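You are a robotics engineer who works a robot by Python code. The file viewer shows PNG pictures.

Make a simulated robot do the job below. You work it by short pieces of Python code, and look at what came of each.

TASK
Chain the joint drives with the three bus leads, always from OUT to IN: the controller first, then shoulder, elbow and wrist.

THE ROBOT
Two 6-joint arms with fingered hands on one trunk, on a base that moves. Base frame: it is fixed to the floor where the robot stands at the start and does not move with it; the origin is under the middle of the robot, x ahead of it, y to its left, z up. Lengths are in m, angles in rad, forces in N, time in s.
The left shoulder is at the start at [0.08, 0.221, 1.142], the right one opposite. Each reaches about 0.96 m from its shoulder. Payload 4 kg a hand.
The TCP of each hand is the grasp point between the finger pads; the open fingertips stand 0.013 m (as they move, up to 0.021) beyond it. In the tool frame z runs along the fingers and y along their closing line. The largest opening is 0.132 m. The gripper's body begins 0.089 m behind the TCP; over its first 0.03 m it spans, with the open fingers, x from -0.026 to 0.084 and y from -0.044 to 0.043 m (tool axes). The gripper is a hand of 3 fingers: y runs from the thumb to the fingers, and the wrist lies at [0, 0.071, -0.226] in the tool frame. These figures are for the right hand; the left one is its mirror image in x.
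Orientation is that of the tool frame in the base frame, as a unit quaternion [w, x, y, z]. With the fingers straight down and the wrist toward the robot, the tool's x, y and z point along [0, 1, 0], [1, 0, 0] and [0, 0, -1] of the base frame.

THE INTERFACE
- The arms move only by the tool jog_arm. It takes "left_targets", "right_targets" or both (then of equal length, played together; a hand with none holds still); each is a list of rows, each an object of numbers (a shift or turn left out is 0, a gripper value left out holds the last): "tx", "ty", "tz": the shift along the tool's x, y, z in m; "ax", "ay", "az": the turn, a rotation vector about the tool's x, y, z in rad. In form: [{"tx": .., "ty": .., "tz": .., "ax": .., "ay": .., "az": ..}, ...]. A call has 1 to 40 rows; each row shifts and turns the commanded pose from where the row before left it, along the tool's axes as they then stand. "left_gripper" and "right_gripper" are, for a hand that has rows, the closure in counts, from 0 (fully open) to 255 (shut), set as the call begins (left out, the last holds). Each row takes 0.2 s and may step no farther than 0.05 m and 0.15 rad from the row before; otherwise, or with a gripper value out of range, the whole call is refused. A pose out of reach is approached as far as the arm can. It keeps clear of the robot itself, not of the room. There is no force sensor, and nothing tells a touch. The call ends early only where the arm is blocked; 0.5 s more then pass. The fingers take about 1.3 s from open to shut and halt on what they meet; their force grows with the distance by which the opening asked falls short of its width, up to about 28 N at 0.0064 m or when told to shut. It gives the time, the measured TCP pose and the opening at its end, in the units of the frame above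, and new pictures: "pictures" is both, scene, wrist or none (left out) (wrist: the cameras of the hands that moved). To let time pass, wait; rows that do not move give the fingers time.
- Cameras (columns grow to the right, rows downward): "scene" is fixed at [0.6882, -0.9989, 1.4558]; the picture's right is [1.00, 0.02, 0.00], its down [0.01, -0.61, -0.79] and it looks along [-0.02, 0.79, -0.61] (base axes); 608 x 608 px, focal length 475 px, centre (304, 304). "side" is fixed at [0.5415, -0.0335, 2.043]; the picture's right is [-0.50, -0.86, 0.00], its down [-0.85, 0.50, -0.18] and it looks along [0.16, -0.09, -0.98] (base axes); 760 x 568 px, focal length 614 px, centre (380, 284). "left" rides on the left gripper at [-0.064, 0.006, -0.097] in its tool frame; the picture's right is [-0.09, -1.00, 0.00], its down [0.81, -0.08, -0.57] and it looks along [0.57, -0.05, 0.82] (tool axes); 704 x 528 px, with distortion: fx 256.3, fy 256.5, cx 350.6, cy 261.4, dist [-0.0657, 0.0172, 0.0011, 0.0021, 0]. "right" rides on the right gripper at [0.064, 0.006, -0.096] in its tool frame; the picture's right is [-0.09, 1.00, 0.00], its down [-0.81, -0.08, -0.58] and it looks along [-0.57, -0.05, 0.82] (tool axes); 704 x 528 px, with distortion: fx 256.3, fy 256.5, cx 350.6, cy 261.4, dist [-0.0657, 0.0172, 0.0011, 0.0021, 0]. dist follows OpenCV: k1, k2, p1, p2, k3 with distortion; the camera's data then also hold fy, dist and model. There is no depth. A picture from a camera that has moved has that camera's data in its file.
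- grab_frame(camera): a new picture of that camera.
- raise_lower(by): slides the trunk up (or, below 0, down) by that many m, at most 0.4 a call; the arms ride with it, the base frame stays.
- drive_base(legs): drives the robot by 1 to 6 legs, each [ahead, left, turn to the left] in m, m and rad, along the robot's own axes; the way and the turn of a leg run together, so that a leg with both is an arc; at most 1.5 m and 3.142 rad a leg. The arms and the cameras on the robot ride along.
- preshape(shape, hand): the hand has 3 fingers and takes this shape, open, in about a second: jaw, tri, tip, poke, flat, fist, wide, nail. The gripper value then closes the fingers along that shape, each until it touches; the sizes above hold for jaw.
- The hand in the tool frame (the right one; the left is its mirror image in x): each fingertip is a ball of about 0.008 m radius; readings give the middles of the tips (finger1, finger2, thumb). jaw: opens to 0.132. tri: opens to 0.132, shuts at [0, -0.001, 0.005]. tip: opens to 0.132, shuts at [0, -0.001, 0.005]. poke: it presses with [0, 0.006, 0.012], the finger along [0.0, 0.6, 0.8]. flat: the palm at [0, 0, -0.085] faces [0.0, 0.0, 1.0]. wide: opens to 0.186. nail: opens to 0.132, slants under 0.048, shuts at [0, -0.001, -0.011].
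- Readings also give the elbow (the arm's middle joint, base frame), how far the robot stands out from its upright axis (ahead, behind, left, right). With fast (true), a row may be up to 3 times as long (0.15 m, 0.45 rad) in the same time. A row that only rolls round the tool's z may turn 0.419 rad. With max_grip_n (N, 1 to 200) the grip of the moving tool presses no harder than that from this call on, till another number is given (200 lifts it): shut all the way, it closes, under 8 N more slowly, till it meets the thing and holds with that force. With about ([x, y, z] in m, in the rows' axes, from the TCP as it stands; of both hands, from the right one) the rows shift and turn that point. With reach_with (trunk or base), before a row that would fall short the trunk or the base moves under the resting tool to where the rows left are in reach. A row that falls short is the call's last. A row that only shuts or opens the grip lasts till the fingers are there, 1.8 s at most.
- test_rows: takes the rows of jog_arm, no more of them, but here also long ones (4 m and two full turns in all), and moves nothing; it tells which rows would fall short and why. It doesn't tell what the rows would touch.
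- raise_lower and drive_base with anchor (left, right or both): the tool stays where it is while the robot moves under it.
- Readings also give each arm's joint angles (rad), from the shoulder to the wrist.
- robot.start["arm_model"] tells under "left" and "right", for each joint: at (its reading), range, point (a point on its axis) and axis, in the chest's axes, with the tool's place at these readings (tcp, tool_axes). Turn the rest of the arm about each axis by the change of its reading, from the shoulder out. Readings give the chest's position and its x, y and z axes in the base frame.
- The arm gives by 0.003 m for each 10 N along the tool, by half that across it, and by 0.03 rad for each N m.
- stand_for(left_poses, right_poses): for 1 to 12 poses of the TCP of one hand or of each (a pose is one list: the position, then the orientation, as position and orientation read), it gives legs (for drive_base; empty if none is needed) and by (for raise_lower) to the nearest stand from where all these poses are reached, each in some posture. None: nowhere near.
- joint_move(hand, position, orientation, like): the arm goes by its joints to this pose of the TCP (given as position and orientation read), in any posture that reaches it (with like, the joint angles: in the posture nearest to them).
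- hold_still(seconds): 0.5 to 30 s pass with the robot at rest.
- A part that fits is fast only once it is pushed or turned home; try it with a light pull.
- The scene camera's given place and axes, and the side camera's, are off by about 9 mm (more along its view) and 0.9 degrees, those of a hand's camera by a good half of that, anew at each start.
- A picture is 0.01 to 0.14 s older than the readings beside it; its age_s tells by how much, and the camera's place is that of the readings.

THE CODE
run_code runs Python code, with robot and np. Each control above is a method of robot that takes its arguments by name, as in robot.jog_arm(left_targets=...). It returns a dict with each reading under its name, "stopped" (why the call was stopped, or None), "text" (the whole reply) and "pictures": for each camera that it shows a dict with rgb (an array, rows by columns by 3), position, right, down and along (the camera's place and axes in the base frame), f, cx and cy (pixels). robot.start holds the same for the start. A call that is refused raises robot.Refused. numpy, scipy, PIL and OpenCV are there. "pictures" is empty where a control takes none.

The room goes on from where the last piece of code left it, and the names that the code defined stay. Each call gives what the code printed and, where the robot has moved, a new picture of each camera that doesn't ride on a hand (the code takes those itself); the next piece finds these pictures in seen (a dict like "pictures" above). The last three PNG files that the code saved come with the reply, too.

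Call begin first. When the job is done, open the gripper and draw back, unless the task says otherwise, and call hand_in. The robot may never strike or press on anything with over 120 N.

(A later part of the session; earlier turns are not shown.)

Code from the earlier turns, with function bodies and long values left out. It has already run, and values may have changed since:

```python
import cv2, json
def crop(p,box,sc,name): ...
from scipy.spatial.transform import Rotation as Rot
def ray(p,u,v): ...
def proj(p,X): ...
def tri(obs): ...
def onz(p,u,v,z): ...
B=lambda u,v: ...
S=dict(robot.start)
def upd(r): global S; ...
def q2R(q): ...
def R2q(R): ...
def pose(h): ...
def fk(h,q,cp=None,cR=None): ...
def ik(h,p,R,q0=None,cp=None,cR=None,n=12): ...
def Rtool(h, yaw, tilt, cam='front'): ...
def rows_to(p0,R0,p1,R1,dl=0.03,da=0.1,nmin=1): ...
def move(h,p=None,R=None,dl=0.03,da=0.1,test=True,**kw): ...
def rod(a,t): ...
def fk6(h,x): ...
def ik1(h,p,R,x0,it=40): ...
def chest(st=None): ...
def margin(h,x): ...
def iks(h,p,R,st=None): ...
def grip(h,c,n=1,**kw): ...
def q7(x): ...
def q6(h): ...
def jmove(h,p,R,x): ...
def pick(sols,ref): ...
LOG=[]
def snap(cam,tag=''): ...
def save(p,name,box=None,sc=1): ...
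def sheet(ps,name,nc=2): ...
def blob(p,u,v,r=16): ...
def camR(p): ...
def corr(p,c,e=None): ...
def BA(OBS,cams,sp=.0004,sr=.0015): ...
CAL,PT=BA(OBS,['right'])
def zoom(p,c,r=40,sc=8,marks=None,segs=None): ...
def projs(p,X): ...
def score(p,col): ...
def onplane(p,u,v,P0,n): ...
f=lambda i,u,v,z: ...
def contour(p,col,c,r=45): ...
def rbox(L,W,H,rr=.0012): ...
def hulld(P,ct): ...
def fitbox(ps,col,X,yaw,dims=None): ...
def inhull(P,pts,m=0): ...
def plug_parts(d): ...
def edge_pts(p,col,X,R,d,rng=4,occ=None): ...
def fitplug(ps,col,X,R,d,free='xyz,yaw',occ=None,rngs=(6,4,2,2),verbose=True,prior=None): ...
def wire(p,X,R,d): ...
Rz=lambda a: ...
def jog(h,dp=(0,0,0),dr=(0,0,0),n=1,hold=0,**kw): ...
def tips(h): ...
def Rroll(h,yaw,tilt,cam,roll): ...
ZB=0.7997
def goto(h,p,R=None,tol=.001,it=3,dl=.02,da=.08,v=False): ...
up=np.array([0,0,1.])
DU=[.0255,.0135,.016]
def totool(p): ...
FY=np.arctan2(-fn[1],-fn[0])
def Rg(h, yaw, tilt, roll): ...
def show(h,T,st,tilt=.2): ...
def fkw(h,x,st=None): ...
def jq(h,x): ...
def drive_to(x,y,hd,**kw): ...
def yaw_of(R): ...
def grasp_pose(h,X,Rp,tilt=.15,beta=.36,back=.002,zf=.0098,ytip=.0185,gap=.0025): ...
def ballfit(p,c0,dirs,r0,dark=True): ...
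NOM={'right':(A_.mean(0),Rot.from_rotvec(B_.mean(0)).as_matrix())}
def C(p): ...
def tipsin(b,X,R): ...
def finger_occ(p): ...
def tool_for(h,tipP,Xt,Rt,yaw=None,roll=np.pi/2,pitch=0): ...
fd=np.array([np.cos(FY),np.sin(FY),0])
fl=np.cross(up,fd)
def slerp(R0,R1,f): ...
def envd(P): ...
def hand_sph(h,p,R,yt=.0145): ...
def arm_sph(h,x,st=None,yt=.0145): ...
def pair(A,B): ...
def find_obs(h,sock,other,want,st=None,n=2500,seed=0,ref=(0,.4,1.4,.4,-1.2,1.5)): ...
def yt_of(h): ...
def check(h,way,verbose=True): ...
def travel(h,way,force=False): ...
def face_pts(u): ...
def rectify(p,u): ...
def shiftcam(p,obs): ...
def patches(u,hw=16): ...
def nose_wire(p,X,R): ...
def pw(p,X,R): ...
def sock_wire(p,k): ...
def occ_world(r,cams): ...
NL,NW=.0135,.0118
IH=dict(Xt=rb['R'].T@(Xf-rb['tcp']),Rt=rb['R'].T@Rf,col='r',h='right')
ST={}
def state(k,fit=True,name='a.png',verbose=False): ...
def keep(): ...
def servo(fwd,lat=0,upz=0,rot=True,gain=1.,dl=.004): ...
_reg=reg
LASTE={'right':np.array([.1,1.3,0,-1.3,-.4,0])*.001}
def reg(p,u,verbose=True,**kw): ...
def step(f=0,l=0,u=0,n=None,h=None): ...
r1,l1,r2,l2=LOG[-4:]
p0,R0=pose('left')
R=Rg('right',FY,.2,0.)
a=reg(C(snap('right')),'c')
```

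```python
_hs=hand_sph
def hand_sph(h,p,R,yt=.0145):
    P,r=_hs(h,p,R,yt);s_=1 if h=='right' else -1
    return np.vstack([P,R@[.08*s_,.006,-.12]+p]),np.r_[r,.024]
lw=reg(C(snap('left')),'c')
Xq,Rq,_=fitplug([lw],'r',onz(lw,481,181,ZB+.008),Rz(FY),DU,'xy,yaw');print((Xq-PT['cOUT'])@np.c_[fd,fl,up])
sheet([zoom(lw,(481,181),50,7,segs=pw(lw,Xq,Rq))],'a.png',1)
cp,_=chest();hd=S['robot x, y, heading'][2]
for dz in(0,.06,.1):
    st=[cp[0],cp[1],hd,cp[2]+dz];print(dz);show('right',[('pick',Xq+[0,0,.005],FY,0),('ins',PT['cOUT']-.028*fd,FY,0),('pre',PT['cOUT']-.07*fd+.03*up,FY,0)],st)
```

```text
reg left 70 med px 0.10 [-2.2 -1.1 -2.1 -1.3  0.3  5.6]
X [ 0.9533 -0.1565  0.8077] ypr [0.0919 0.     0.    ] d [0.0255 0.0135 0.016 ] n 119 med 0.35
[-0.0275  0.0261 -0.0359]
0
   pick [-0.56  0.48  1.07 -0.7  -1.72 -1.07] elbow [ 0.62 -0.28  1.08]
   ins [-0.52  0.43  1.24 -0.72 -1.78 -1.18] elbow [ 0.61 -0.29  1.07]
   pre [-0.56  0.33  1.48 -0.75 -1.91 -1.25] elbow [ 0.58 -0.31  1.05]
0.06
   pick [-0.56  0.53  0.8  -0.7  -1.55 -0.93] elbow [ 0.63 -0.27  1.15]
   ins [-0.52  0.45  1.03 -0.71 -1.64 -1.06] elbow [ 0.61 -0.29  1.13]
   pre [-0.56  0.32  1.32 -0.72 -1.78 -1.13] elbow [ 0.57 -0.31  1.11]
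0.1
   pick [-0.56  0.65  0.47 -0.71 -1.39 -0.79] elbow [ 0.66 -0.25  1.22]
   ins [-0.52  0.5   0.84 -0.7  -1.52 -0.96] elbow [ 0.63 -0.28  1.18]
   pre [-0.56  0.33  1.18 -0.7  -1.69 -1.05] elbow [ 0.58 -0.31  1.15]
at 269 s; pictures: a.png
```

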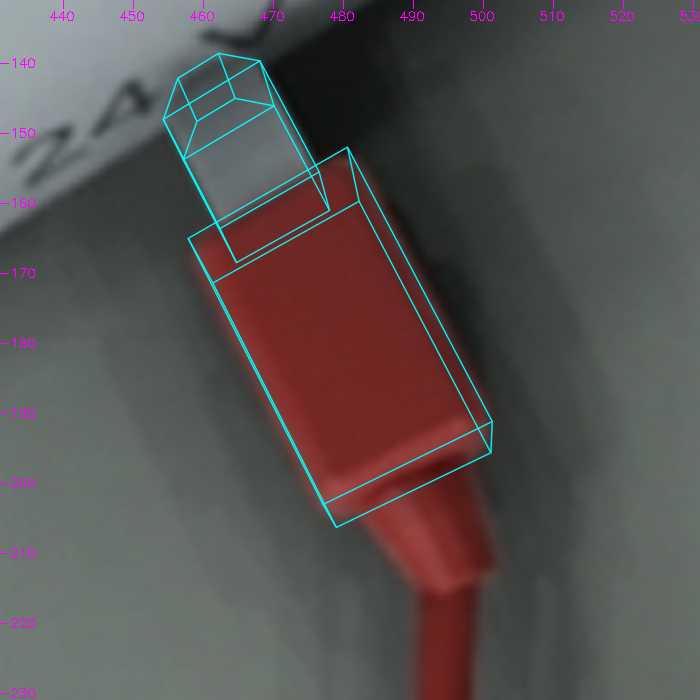

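```python
upd(robot.raise_lower(by=0.04))
R=Rg('right',FY,.18,0.)
oth=[arm_sph('right',pick(iks('right',P_,R),q6('right'))) for P_ in(PT['cOUT']-.022*fd,PT['cOUT']-.07*fd+.02*up,Xq+.005*up,Xq-.04*fd+.06*up)]
def find_obs(h,sock,other,want,st=None,n=2500,seed=0,ref=(0,.4,1.4,.4,-1.2,1.5),Dr=(.13,.24),clear=.03):
    rs=np.random.RandomState(seed);c,Rc=NOM[h];cp,cR=chest(st);best=[];want=np.array(want)/np.linalg.norm(want)
    for i in range(n):
        v=want+rs.randn(3)*.12;v/=np.linalg.norm(v);vw=v[0]*fd+v[1]*fl+v[2]*up;D=rs.uniform(*Dr)
        R=Rroll(h,rs.uniform(-1.8,1.8),rs.uniform(0,1.7),'front',rs.uniform(-.8,.8));cam=sock+vw*D;p=cam-R@c
        t=(R@Rc).T@(-vw)
        if t[2]<.1 or abs(t[0]/t[2])>.8 or not(-.75<t[1]/t[2]<-.3): continue
        A=hand_sph(h,p,R,.008)
        if (envd(A[0])-A[1]).min()<.022 or min(pair(A,o) for o in other)<clear: continue
        x=ik1(h,cR.T@(p-cp),cR.T@R,ref)
        if x is None or margin(h,x)<.2 or x[4]>-.35: continue
        A=arm_sph(h,x,st,.008)
        if (envd(A[0])-A[1]).min()<.022 or min(pair(A,o) for o in other)<clear: continue
        best.append((D*t[2]**.5+.15*np.linalg.norm(v-want),D,v,p,R,x))
    best.sort(key=lambda b:b[0]);return best
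ob=find_obs('left',PT['cOUT'],oth,[-.4,.85,.35],n=15000,Dr=(.16,.32));print(len(ob))
for o in ob[:6]:print(round(o[1],3),o[2],o[3],o[5].round(2))
```

```text
101
0.249 [-0.3589  0.8739  0.3279] [ 0.8548 -0.0597  0.8499] [ 0.16 -0.15  1.6   1.43 -1.2   1.43]
0.259 [-0.4028  0.8439  0.3545] [ 0.8675 -0.054   0.8528] [ 0.21 -0.16  1.48  1.62 -1.32  0.81]
0.263 [-0.3929  0.8292  0.3975] [ 0.8664 -0.0376  0.8515] [ 0.16 -0.21  1.65  1.39 -1.17  1.01]
0.251 [-0.506   0.7892  0.3481] [ 0.9117 -0.0255  0.8484] [ 0.26 -0.03  1.31  1.2  -1.45 -0.36]
0.255 [-0.4572  0.805   0.3781] [ 0.9109 -0.0327  0.8549] [ 0.23 -0.06  1.3   1.47 -1.4  -0.11]
0.244 [-0.3082  0.8576  0.4117] [ 0.8999 -0.0628  0.8648] [ 0.25  0.15  1.03  1.56 -1.81  0.24]
at 270 s; pictures: scene, side
```

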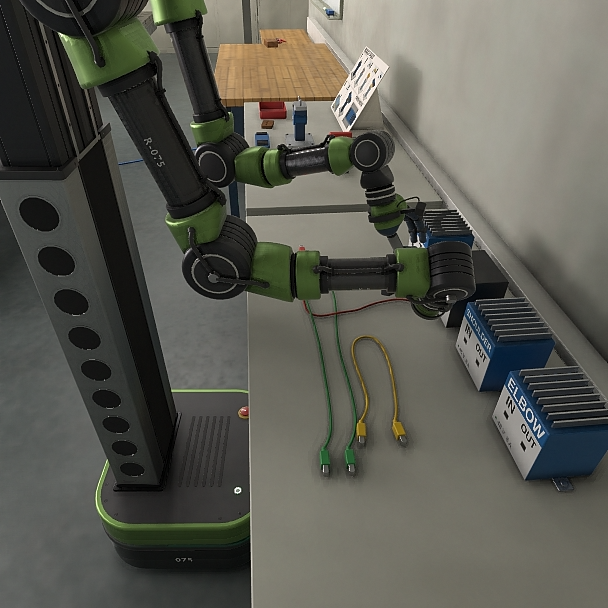

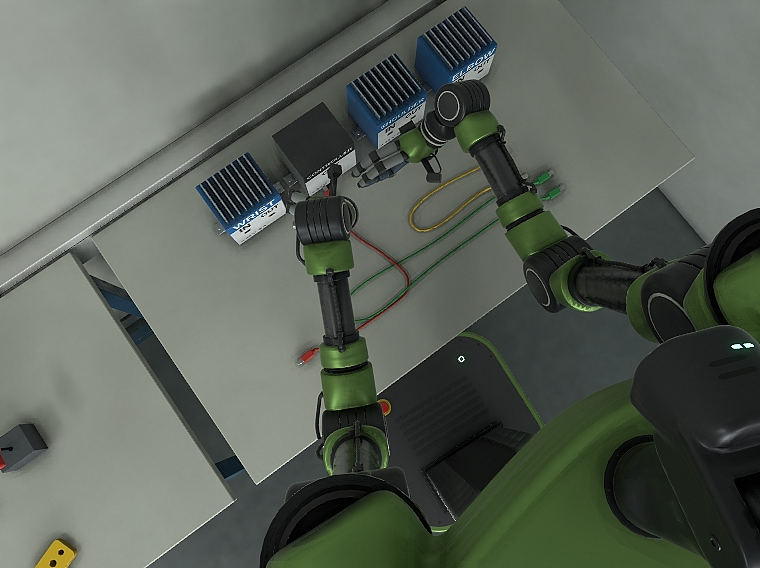

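```python
o=ob[0];p0,R0=pose('left')
ok=travel('left',[([.87,-.03,.93],slerp(R0,o[4],.5)),(o[3]+[0,.05,.05],o[4])])
if ok:
    grip('right',205)
    travel('right',[([.89,-.19,.90],slerp(pose('right')[1],R,.5)),(Xq-.03*fd+.05*up,R)])
    upd(robot.hold_still(seconds=.5))
    a=C(snap('right'));save(a,'a.png',sc=2)
    Xq2,Rq2,_=fitplug([a],'r',Xq,Rq,DU,'xy,yaw',rngs=(8,4,2,2))
```

```text
left path: env 0.027 other 0.057 joint 0.47 j6 1.38 [ 0.31 -0.13  1.73  1.39 -1.38  1.55]
right path: env 0.036 other 0.068 joint 0.21 j6 1.63 [-0.58  0.4   1.23 -0.7  -1.8  -1.11]
X [ 0.953  -0.1586  0.8077] ypr [0.112 0.    0.   ] d [0.0255 0.0135 0.016 ] n 105 med 0.15
at 280 s; pictures: scene, side, a.png
```

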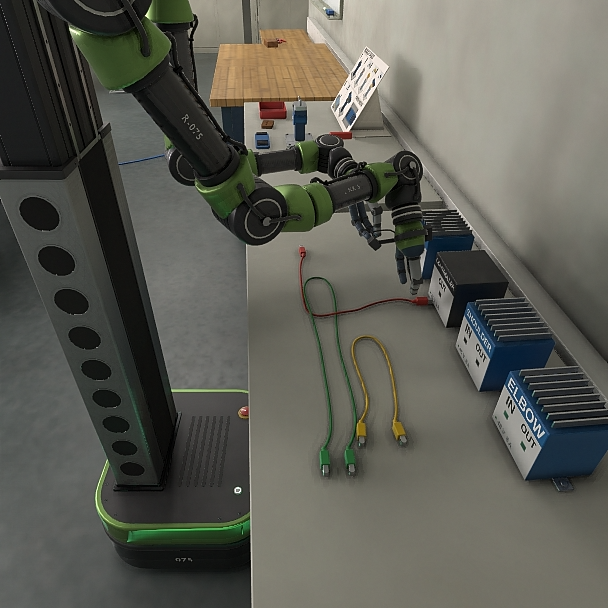

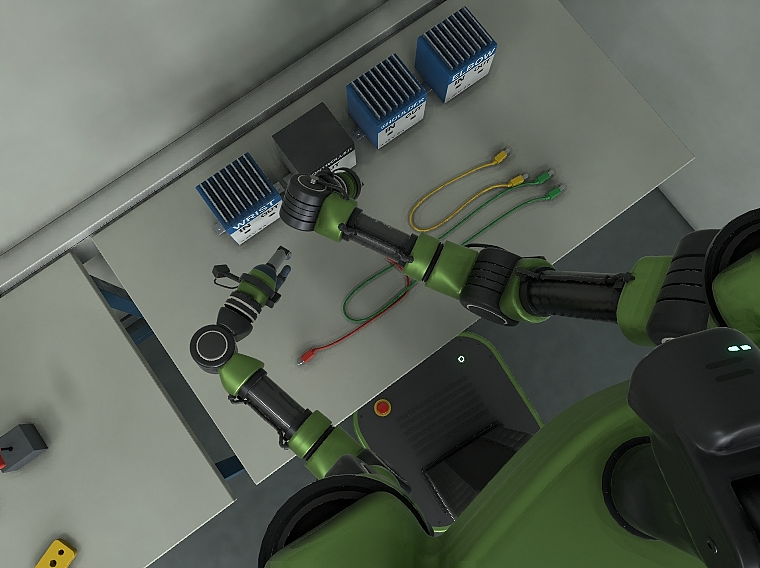

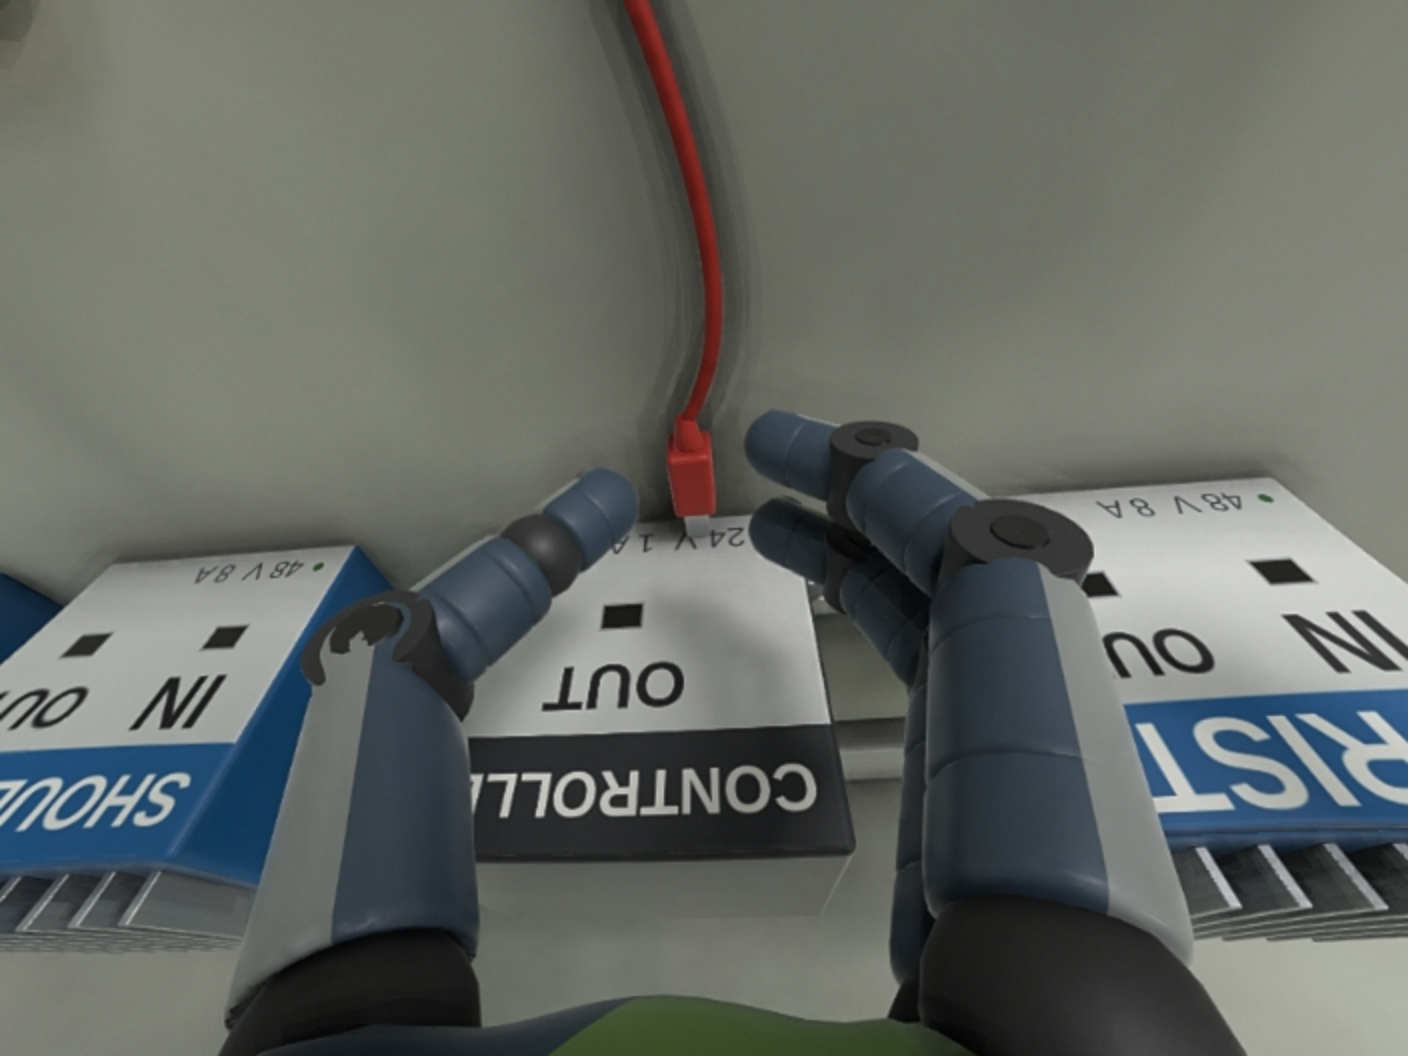

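```python
def plain_pose(h,X,Rp,tilt=.13,back=.002,zf=.0088,roll=.03):
    R=Rg(h,yaw_of(Rp),tilt,roll);mid=X*[1,1,0]+up*(ZB+zf+.012*np.sin(tilt))-Rp[:,0]*back
    return mid-R@[0,0,.005],R
G,R=plain_pose('right',Xq2,Rq2)
goto('right',G-.02*R[:,2],R);goto('right',G,R,dl=.005,it=2,v=True)
b=C(snap('right'));Xb,Rb,_=fitplug([b],'r',Xq2,Rq2,DU,'xy,yaw');print(tipsin(b,Xb,Rb))
grip('right',255,max_grip_n=15);print(S['right_grip_width'],S['right_fingertips'])
b=C(snap('right'));Xb,Rb,_=fitplug([b],'r',Xb,Rb,DU,'xy,yaw',occ=[finger_occ(b)]);print(tipsin(b,Xb,Rb))
IH.update(Xt=b['R'].T@(Xb-b['tcp']),Rt=b['R'].T@Rb,roll=0.)
jog('right',-.02*fd+.01*up,n=3);jog('right',-.026*fl+.03*up,n=3,hold=2);print(S['right_grip_width'])
travel('left',[(o[3],o[4])])
def state(k,fit=True,name='a.png',verbose=False,zr=45,cb=.012):
    h=IH['h'];o='left' if h=='right' else 'right';u=k[0]
    r=reg(C(snap(h)),u,verbose=verbose);l=reg(C(snap(o)),u,verbose=verbose)
    X0=r['tcp']+r['R']@IH['Xt'];R0=r['R']@IH['Rt'];X,R=X0,R0
    if fit:
        pr=lambda Xn,Rn:np.r_[(Xn-X0)/.004,Rot.from_matrix(Rn@R0.T).as_rotvec()/.04]
        X,R,_=fitplug([r,l],IH['col'],X0,R0,DU,'xyz,yaw,roll,pitch',occ=occ_world(r,[r,l]),rngs=(4,2,2),verbose=verbose,prior=pr)
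    F=np.c_[fd,fl,up];tip=X+R[:,0]*(DU[0]/2+NL);Rd=F@rod([1,0,0],IH['roll'])
    er=F.T@Rot.from_matrix(R@Rd.T).as_rotvec()
    print('tip fwd/left/up',((tip-PT[k])@F*1000).round(2),'roll/pitch/yaw deg',np.degrees(er).round(1),'slip',((X-X0)@F*1000).round(1),'w',S[h+'_grip_width'],'tcp',((r['tcp']-PT[k])@F*1000).round(1))
    ST.update(r=r,l=l,X=X,R=R,tip=tip,Rd=Rd,k=k)
    if name:
        c1=proj(l,PT[k]-cb*fd);c2=proj(r,PT[k]-cb*fd);sc_=315//zr
        sheet([zoom(l,c1,zr,sc_),zoom(r,c2,zr,sc_),zoom(l,c1,zr,sc_,segs=pw(l,X,R)+sock_wire(l,k)),zoom(r,c2,zr,sc_,segs=pw(r,X,R)+sock_wire(r,k))],name)
state('cOUT',verbose=True)
```

```text
right at [ 0.9516 -0.1592  0.8147] err [ 0.0013 -0.0001 -0.0003] q [-0.534, 0.513, 0.0, 0.934, -0.649, -1.649, -1.059]
X [ 0.9529 -0.1595  0.8077] ypr [0.0943 0.     0.    ] d [0.0255 0.0135 0.016 ] n 148 med 0.32
[[-13.8091  20.5845   1.8179]
 [ 10.6351  21.4213   5.3054]
 [  0.036  -22.2306   3.1268]]
0.0103 [[0.0123, 0.0148, 0.0042], [-0.012, 0.013, 0.0059], [0.0, -0.0146, 0.0039]]
X [ 0.9527 -0.159   0.8077] ypr [0.0472 0.     0.    ] d [0.0255 0.0135 0.016 ] n 97 med 0.25
[[-14.8728  14.6968   2.5216]
 [  9.5064  14.4378   4.0083]
 [ -0.8312 -13.8944   3.5807]]
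0.0123
left path: env 0.026 other 0.068 joint 0.67 j6 1.20 [ 0.16 -0.15  1.6   1.43 -1.2   1.42]
reg right 101 med px 0.08 [-1.   1.1 -2.5 -0.3 -9.6  6.5]
reg left 80 med px 0.08 [ 1.1  1.1 -0.5 -9.7  1.8 -4.4]
X [ 0.936  -0.1861  0.8455] ypr [ 0.0598 -0.0069 -0.026 ] d [0.0255 0.0135 0.016 ] n 94 med 0.07
tip fwd/left/up [-21.71  -2.74   2.11] roll/pitch/yaw deg [-1.5 -0.4 -2.7] slip [-0.   0.4  1.3] w 0.0123 tcp [-50.2  -1.2   8.5]
at 290 s; pictures: scene, side, a.png
```

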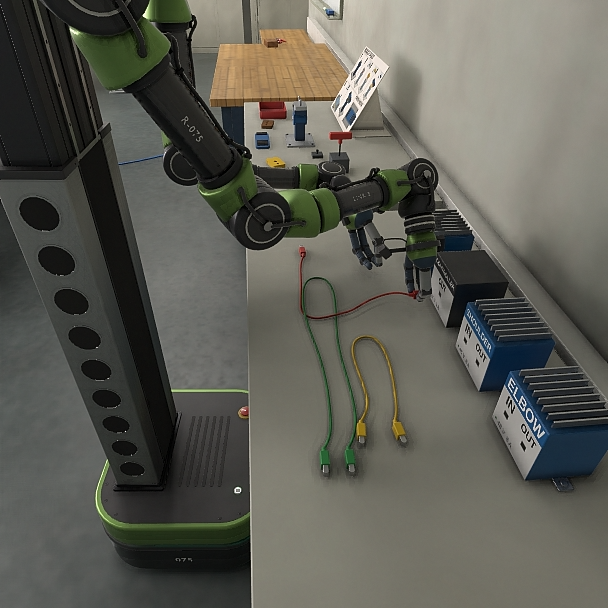

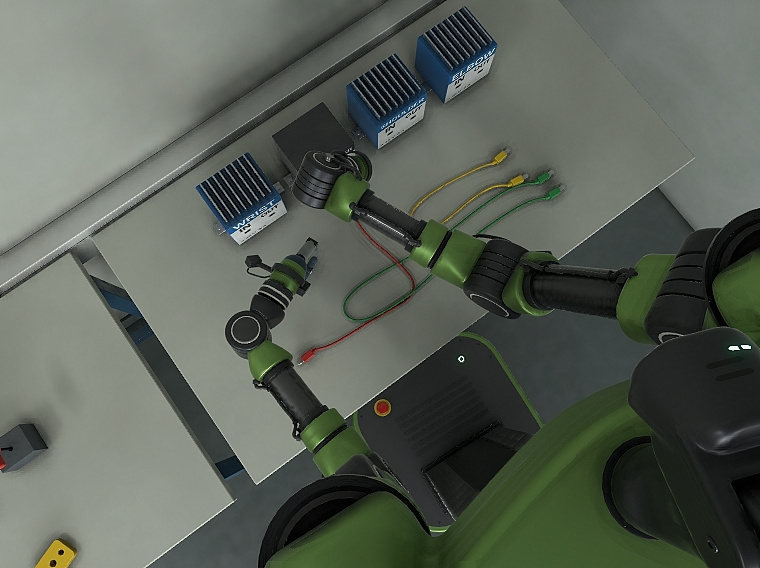

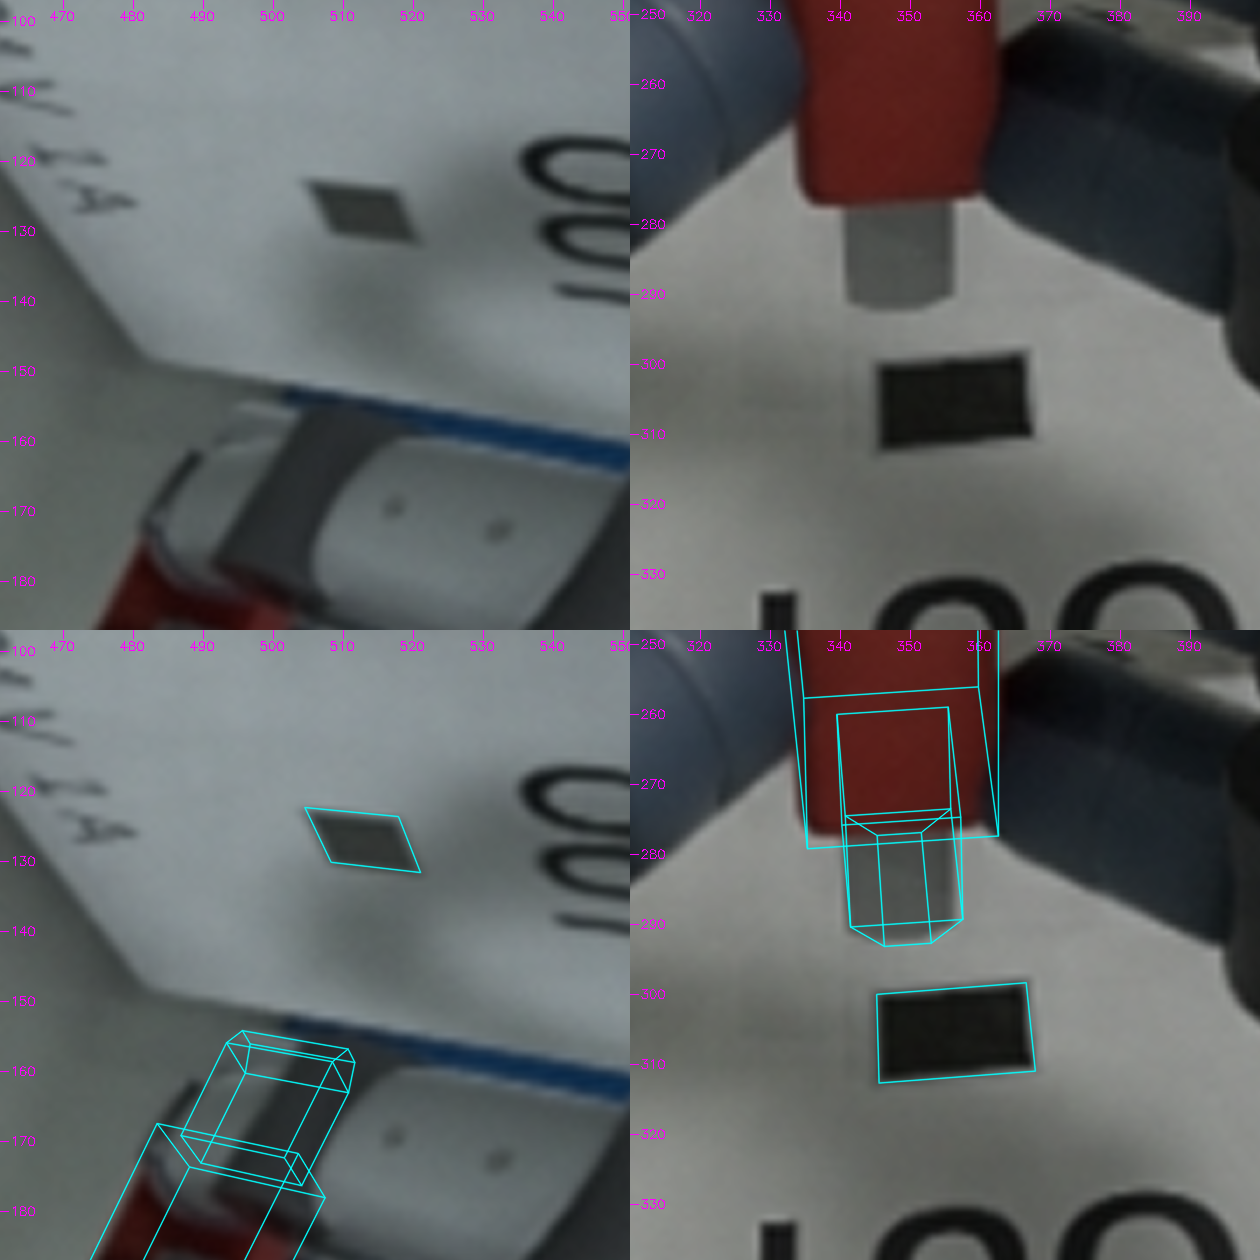

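```python
keep();servo(-.008);state('cOUT',name=None);keep()
servo(-.002,rot=False,dl=.002);state('cOUT',name=None)
servo(-.0005,rot=False,dl=.001);state('cOUT',name=None)
for i in range(3):
    step(1.2);state('cOUT',name='a.png' if i==2 else None,zr=30,cb=.005)
```

```text
tip fwd/left/up [-8.36  0.43 -0.24] roll/pitch/yaw deg [-0.1  0.2 -0.1] slip [-0.3 -0.1  0.3] w 0.0124 tcp [-36.5   0.6   6.1]
tip fwd/left/up [-1.81 -0.62 -0.41] roll/pitch/yaw deg [-0.3  0.  -0.6] slip [ 0.2 -0.1 -0.2] w 0.0124 tcp [-30.2  -0.1   6.1]
tip fwd/left/up [-1.14  0.41  0.06] roll/pitch/yaw deg [-0.1 -0.1 -0.5] slip [ 0.2 -0.1 -0.1] w 0.0124 tcp [-29.5   0.9   6.5]
tip fwd/left/up [-0.16  0.75  0.11] roll/pitch/yaw deg [-0.3  0.1 -0.8] slip [ 0.2 -0.1 -0.2] w 0.0124 tcp [-28.5   1.4   6.6]
tip fwd/left/up [ 0.31  0.12 -0.82] roll/pitch/yaw deg [-0.2  0.4 -0.5] slip [-0.2 -0.1 -0. ] w 0.0128 tcp [-27.7   0.7   5.7]
tip fwd/left/up [ 0.63  0.26 -0.89] roll/pitch/yaw deg [ 0.   0.9 -0.1] slip [-0.6 -0.3 -0.4] w 0.0123 tcp [-26.9   0.8   6.2]
at 297 s; pictures: scene, side, a.png
```

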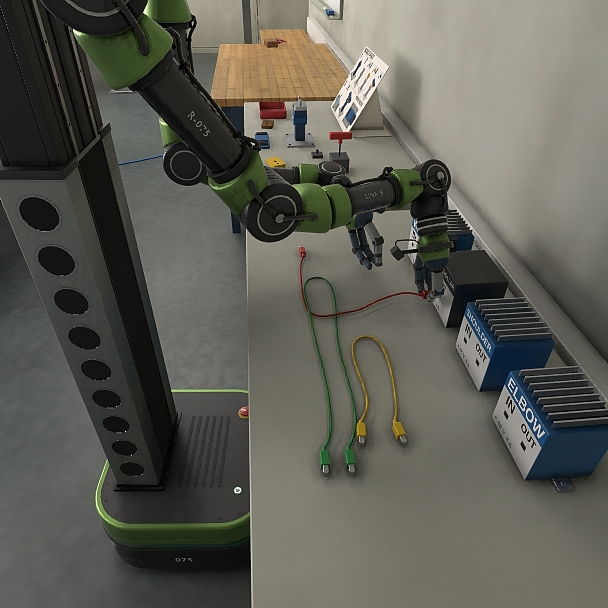

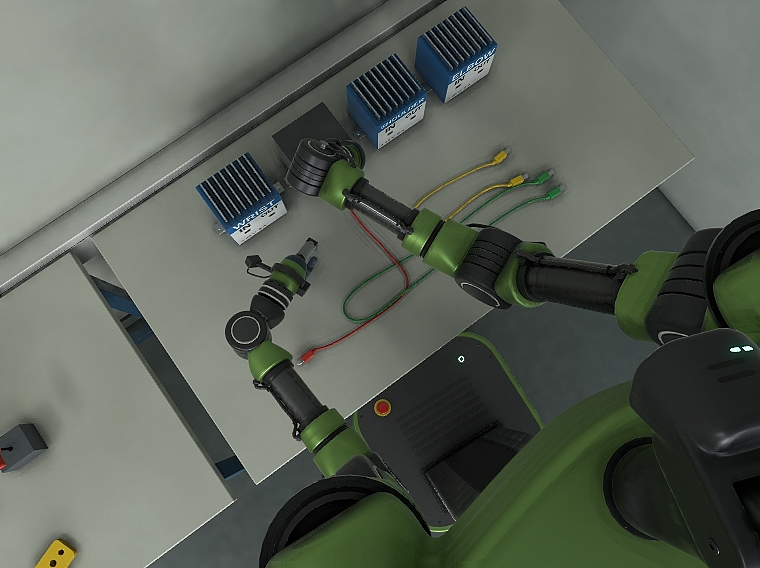

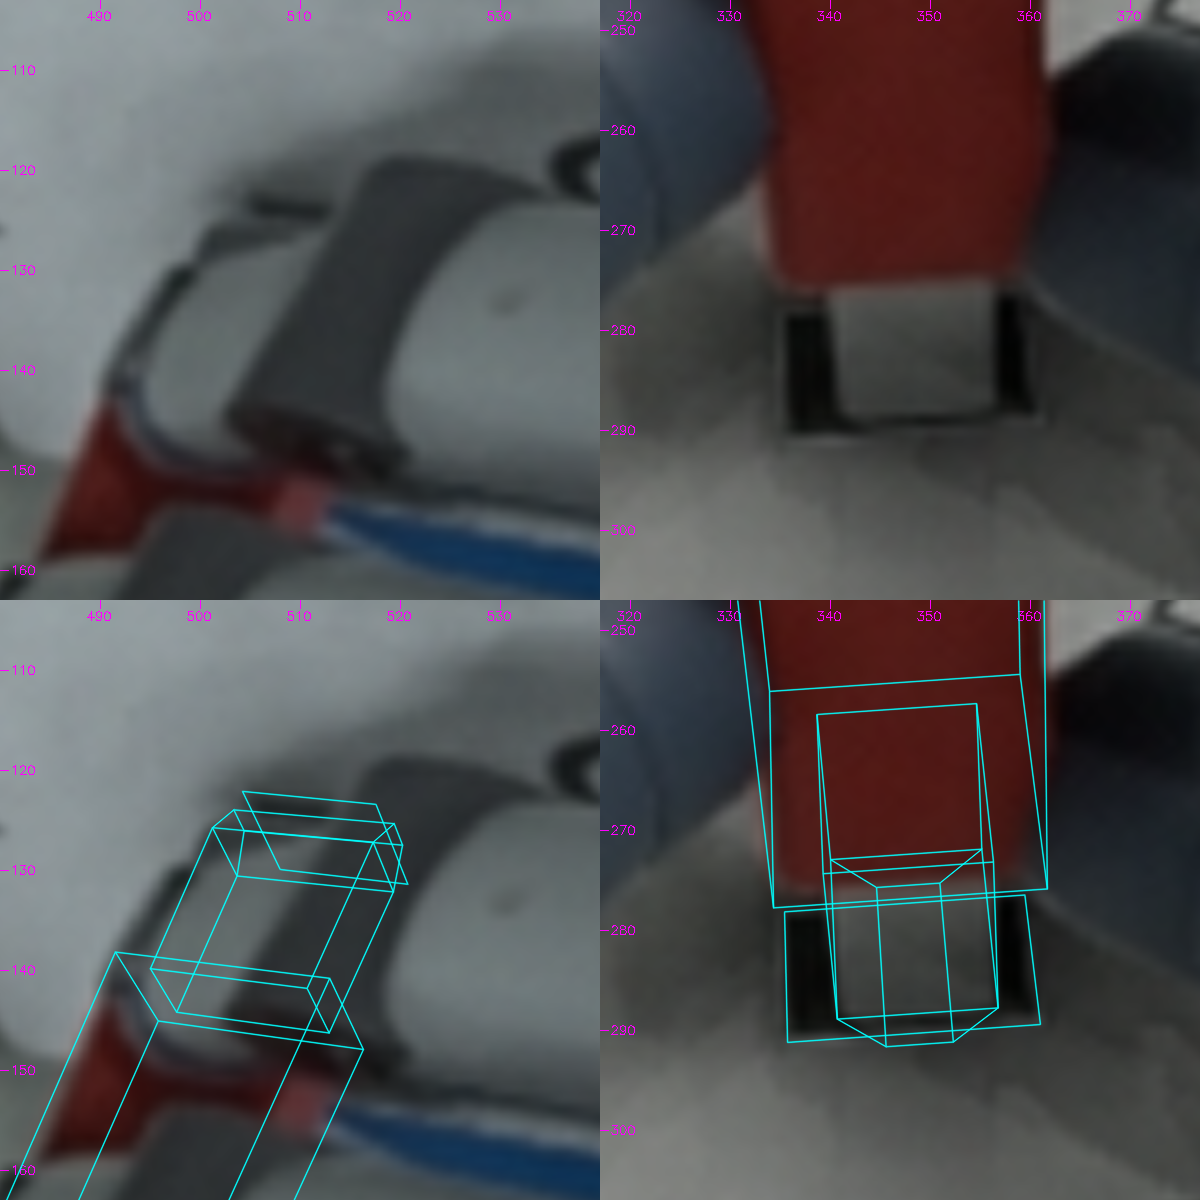

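```python
step(-5);state('cOUT',name=None)
step(0,0,1.5);state('cOUT',name=None)
fr=[]
for i in range(4):
    step(1.5);state('cOUT',name=None);fr.append(ST['r'])
sheet([zoom(q,(348,280),25,10) for q in fr],'a.png')
```

```text
tip fwd/left/up [-1.52  1.46 -1.47] roll/pitch/yaw deg [0.5 0.9 0.7] slip [-0.1 -0.3 -0.3] w 0.0122 tcp [-29.5   1.6   5.6]
tip fwd/left/up [-1.5  1.4  0.1] roll/pitch/yaw deg [0.6 0.4 0.4] slip [-0.1 -0.3 -0.4] w 0.0122 tcp [-29.5   1.7   7. ]
tip fwd/left/up [-0.46  1.82  0.34] roll/pitch/yaw deg [0.4 0.5 0.2] slip [-0.1 -0.3 -0.4] w 0.0122 tcp [-28.5   2.2   7.2]
tip fwd/left/up [-0.11  1.62  1.23] roll/pitch/yaw deg [0.4 0.6 0.3] slip [-0.4 -0.4 -0.4] w 0.0122 tcp [-27.8   2.    8.2]
tip fwd/left/up [0.   1.63 1.08] roll/pitch/yaw deg [0.3 0.1 0.2] slip [-0.7 -0.4 -0.4] w 0.0122 tcp [-27.5   2.1   7.8]
tip fwd/left/up [0.03 1.61 0.97] roll/pitch/yaw deg [0.4 0.1 0.1] slip [-0.7 -0.4 -0.4] w 0.012 tcp [-27.4   2.1   7.8]
at 303 s; pictures: scene, side, a.png
```

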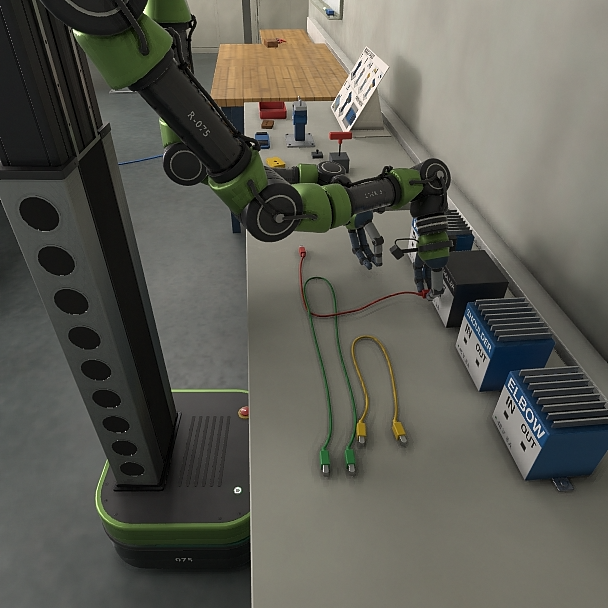

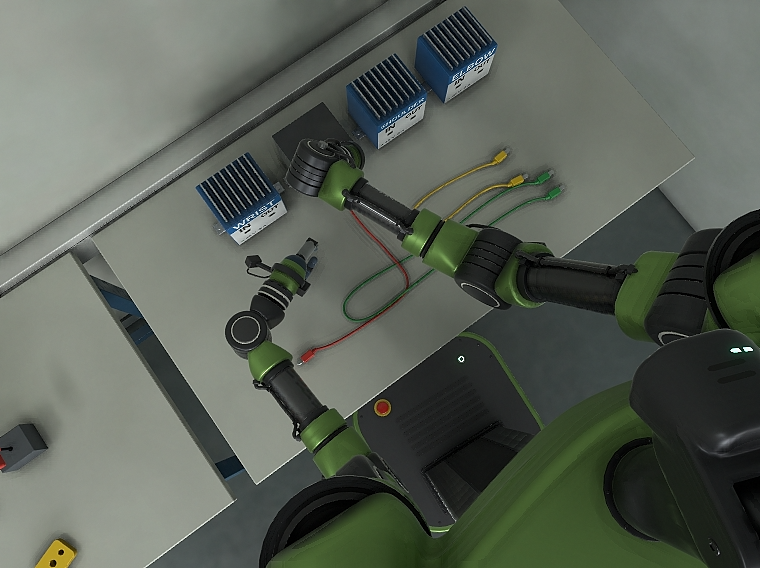

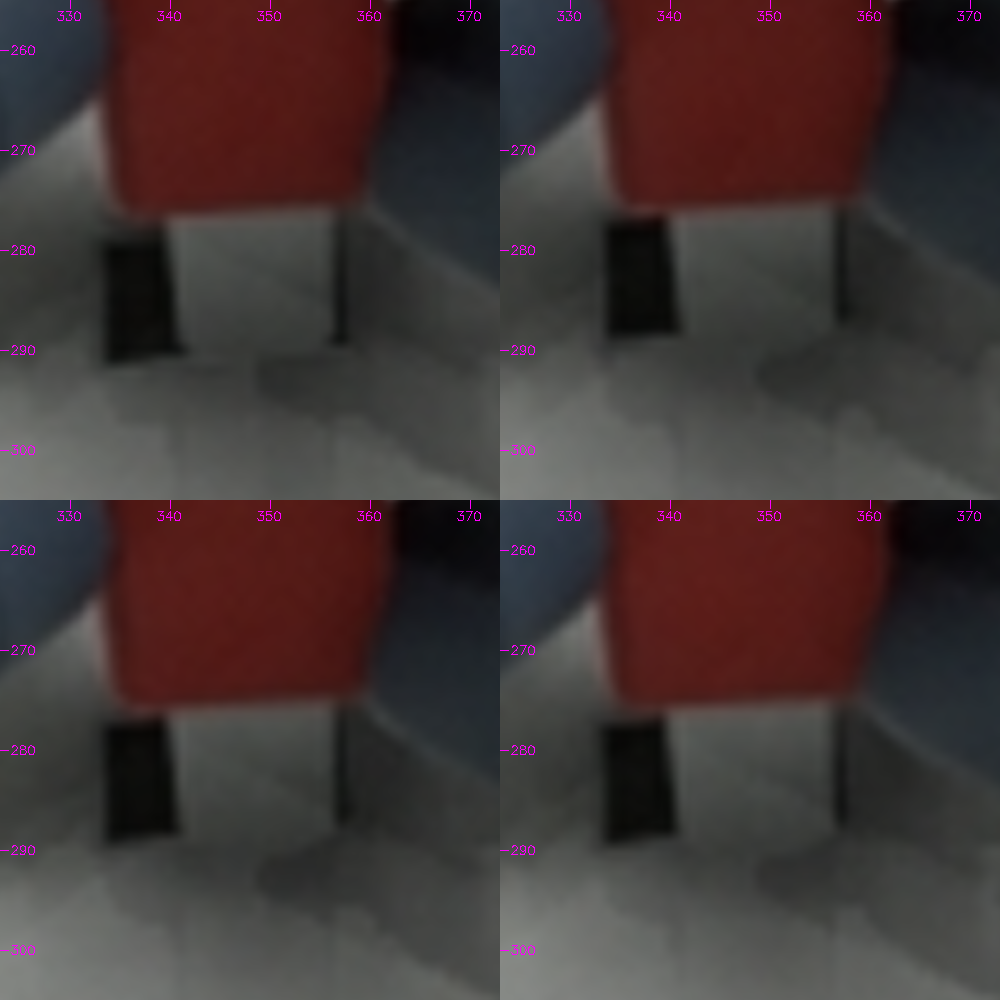

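```python
step(-6);state('cOUT',name=None)
for i in range(2):
    servo(-.002,0,.0006,rot=False,dl=.001);state('cOUT',name=None)
fr=[]
for i in range(4):
    step(1.2);state('cOUT',name=None);fr.append(ST['r'])
sheet([zoom(q,(348,280),25,10) for q in fr],'a.png')
```

```text
tip fwd/left/up [-3.25  1.2   1.  ] roll/pitch/yaw deg [1.4 0.  0.6] slip [-0.2 -0.4 -0.4] w 0.0119 tcp [-31.2   1.5   7.7]
tip fwd/left/up [-1.32  0.2   1.02] roll/pitch/yaw deg [1.2 0.1 0.2] slip [-0.2 -0.5 -0.5] w 0.0119 tcp [-29.3   0.7   7.8]
tip fwd/left/up [-2.27 -0.29  0.58] roll/pitch/yaw deg [1.3 0.2 0.4] slip [-0.3 -0.4 -0.4] w 0.0119 tcp [-30.2   0.1   7.4]
tip fwd/left/up [-2.18 -0.56  0.64] roll/pitch/yaw deg [1.4 0.3 0.4] slip [-0.3 -0.4 -0.3] w 0.0119 tcp [-30.1  -0.1   7.4]
tip fwd/left/up [-0.15 -1.46  0.82] roll/pitch/yaw deg [ 1.2 -0.  -0. ] slip [-0.2 -0.5 -0.5] w 0.0119 tcp [-28.1  -0.8   7.6]
tip fwd/left/up [ 0.11 -0.71  0.95] roll/pitch/yaw deg [1.2 0.1 0.8] slip [-0.4 -0.4 -0.4] w 0.0117 tcp [-27.6  -0.5   7.7]
tip fwd/left/up [ 0.1  -0.83  0.88] roll/pitch/yaw deg [1.2 0.5 0.4] slip [-0.6 -0.5 -0.5] w 0.0117 tcp [-27.4  -0.3   7.9]
at 311 s; pictures: scene, side, a.png
```

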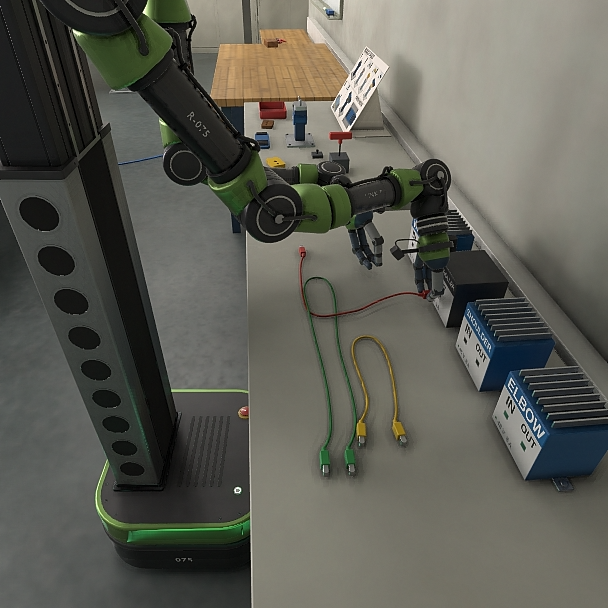

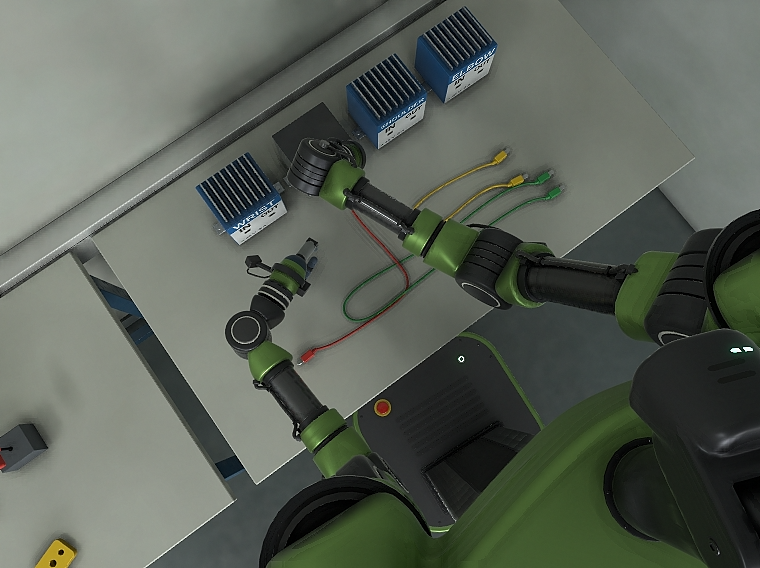

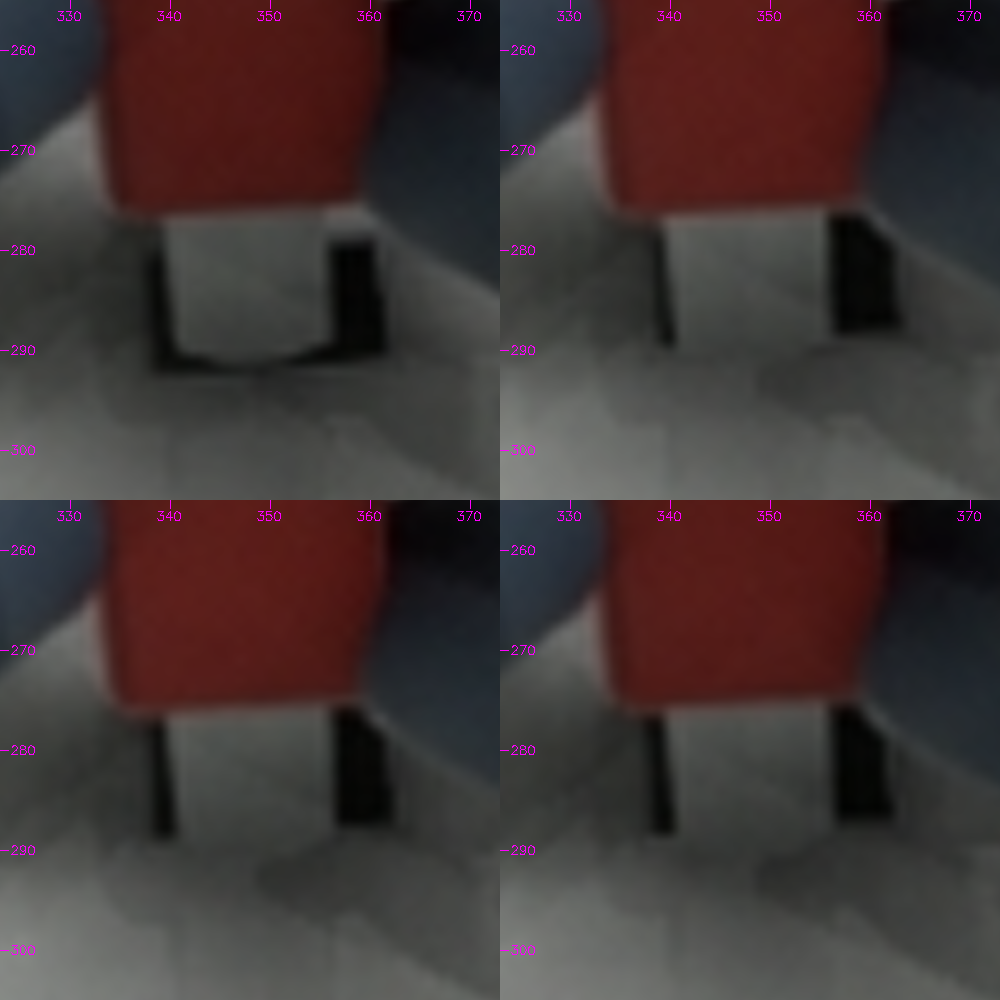

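```python
step(-25,n=4)
p0,R0=pose('left');travel('left',[(p0+[-.02,.12,.08],R0)])
Rp=Rz(.5);Rr=Rp@IH['Rt'].T;Pp=np.array([.875,-.13,ZB+.008]);Pr=Pp-Rr@IH['Xt']
travel('right',[(Pr+.025*up,Rr)]);goto('right',Pr+.0005*up,Rr,dl=.005,it=2,v=True)
grip('right',205,max_grip_n=200);jog('right',.08*up,n=4,hold=1)
ims=[]
for sh in('flat','poke','fist'):
    upd(robot.preshape(shape=sh,hand='left'))
    for c in(0,128,200,255):
        r=grip('left',c);print(sh,c,S['left_grip_width'],S['left_fingertips'])
        if c in(0,200): ims.append(snap('left'))
upd(robot.preshape(shape='jaw',hand='left'));grip('left',235)
sheet(ims,'a.png')
```

```text
left path: env 0.038 other 0.082 joint 0.41 j6 1.25 [ 0.52 -0.11  1.8   1.4  -1.59  1.61]
right path: env 0.024 other 0.087 joint 0.29 j6 1.60 [-0.64  0.26  1.39 -0.65 -1.6  -1.44]
right at [ 0.8723 -0.1315  0.8146] err [-0.0009 -0.0007  0.0001] q [-0.642, 0.251, 0.0, 1.333, -0.651, -1.545, -1.401]
flat 0 0.0 [[-0.0126, 0.022, 0.0156], [0.0112, 0.0229, 0.0158], [0.0001, 0.0206, 0.0029]]
flat 128 0.0 [[-0.0126, 0.022, 0.0156], [0.0122, 0.0221, 0.0161], [0.0001, 0.0206, 0.0029]]
flat 200 0.0 [[-0.0126, 0.022, 0.0156], [0.0122, 0.0221, 0.0161], [0.0001, 0.0206, 0.0029]]
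flat 255 0.0 [[-0.0126, 0.022, 0.0156], [0.0122, 0.0221, 0.0161], [0.0001, 0.0206, 0.0029]]
poke 0 0.0 [[-0.0122, 0.0133, -0.0221], [0.0121, 0.0135, -0.0224], [-0.0005, 0.0248, -0.0138]]
poke 128 0.0 [[-0.0122, 0.0133, -0.0221], [0.0121, 0.0132, -0.0219], [-0.0005, 0.0248, -0.0138]]
poke 200 0.0 [[-0.0122, 0.0133, -0.0221], [0.0121, 0.0132, -0.0219], [-0.0005, 0.0248, -0.0138]]
poke 255 0.0 [[-0.0122, 0.0133, -0.0221], [0.0121, 0.0132, -0.0219], [-0.0005, 0.0248, -0.0138]]
fist 0 0.0 [[-0.0121, -0.035, -0.0748], [0.0121, -0.0353, -0.0762], [0.0, 0.0015, 0.0048]]
fist 128 0.0 [[-0.0121, -0.035, -0.0748], [0.0115, -0.035, -0.078], [0.0, 0.0015, 0.0048]]
fist 200 0.0 [[-0.0121, -0.035, -0.0748], [0.0115, -0.035, -0.078], [0.0, 0.0015, 0.0048]]
fist 255 0.0 [[-0.0121, -0.035, -0.0748], [0.0115, -0.035, -0.078], [0.0, 0.0015, 0.0048]]
at 364 s; pictures: scene, side, a.png
```

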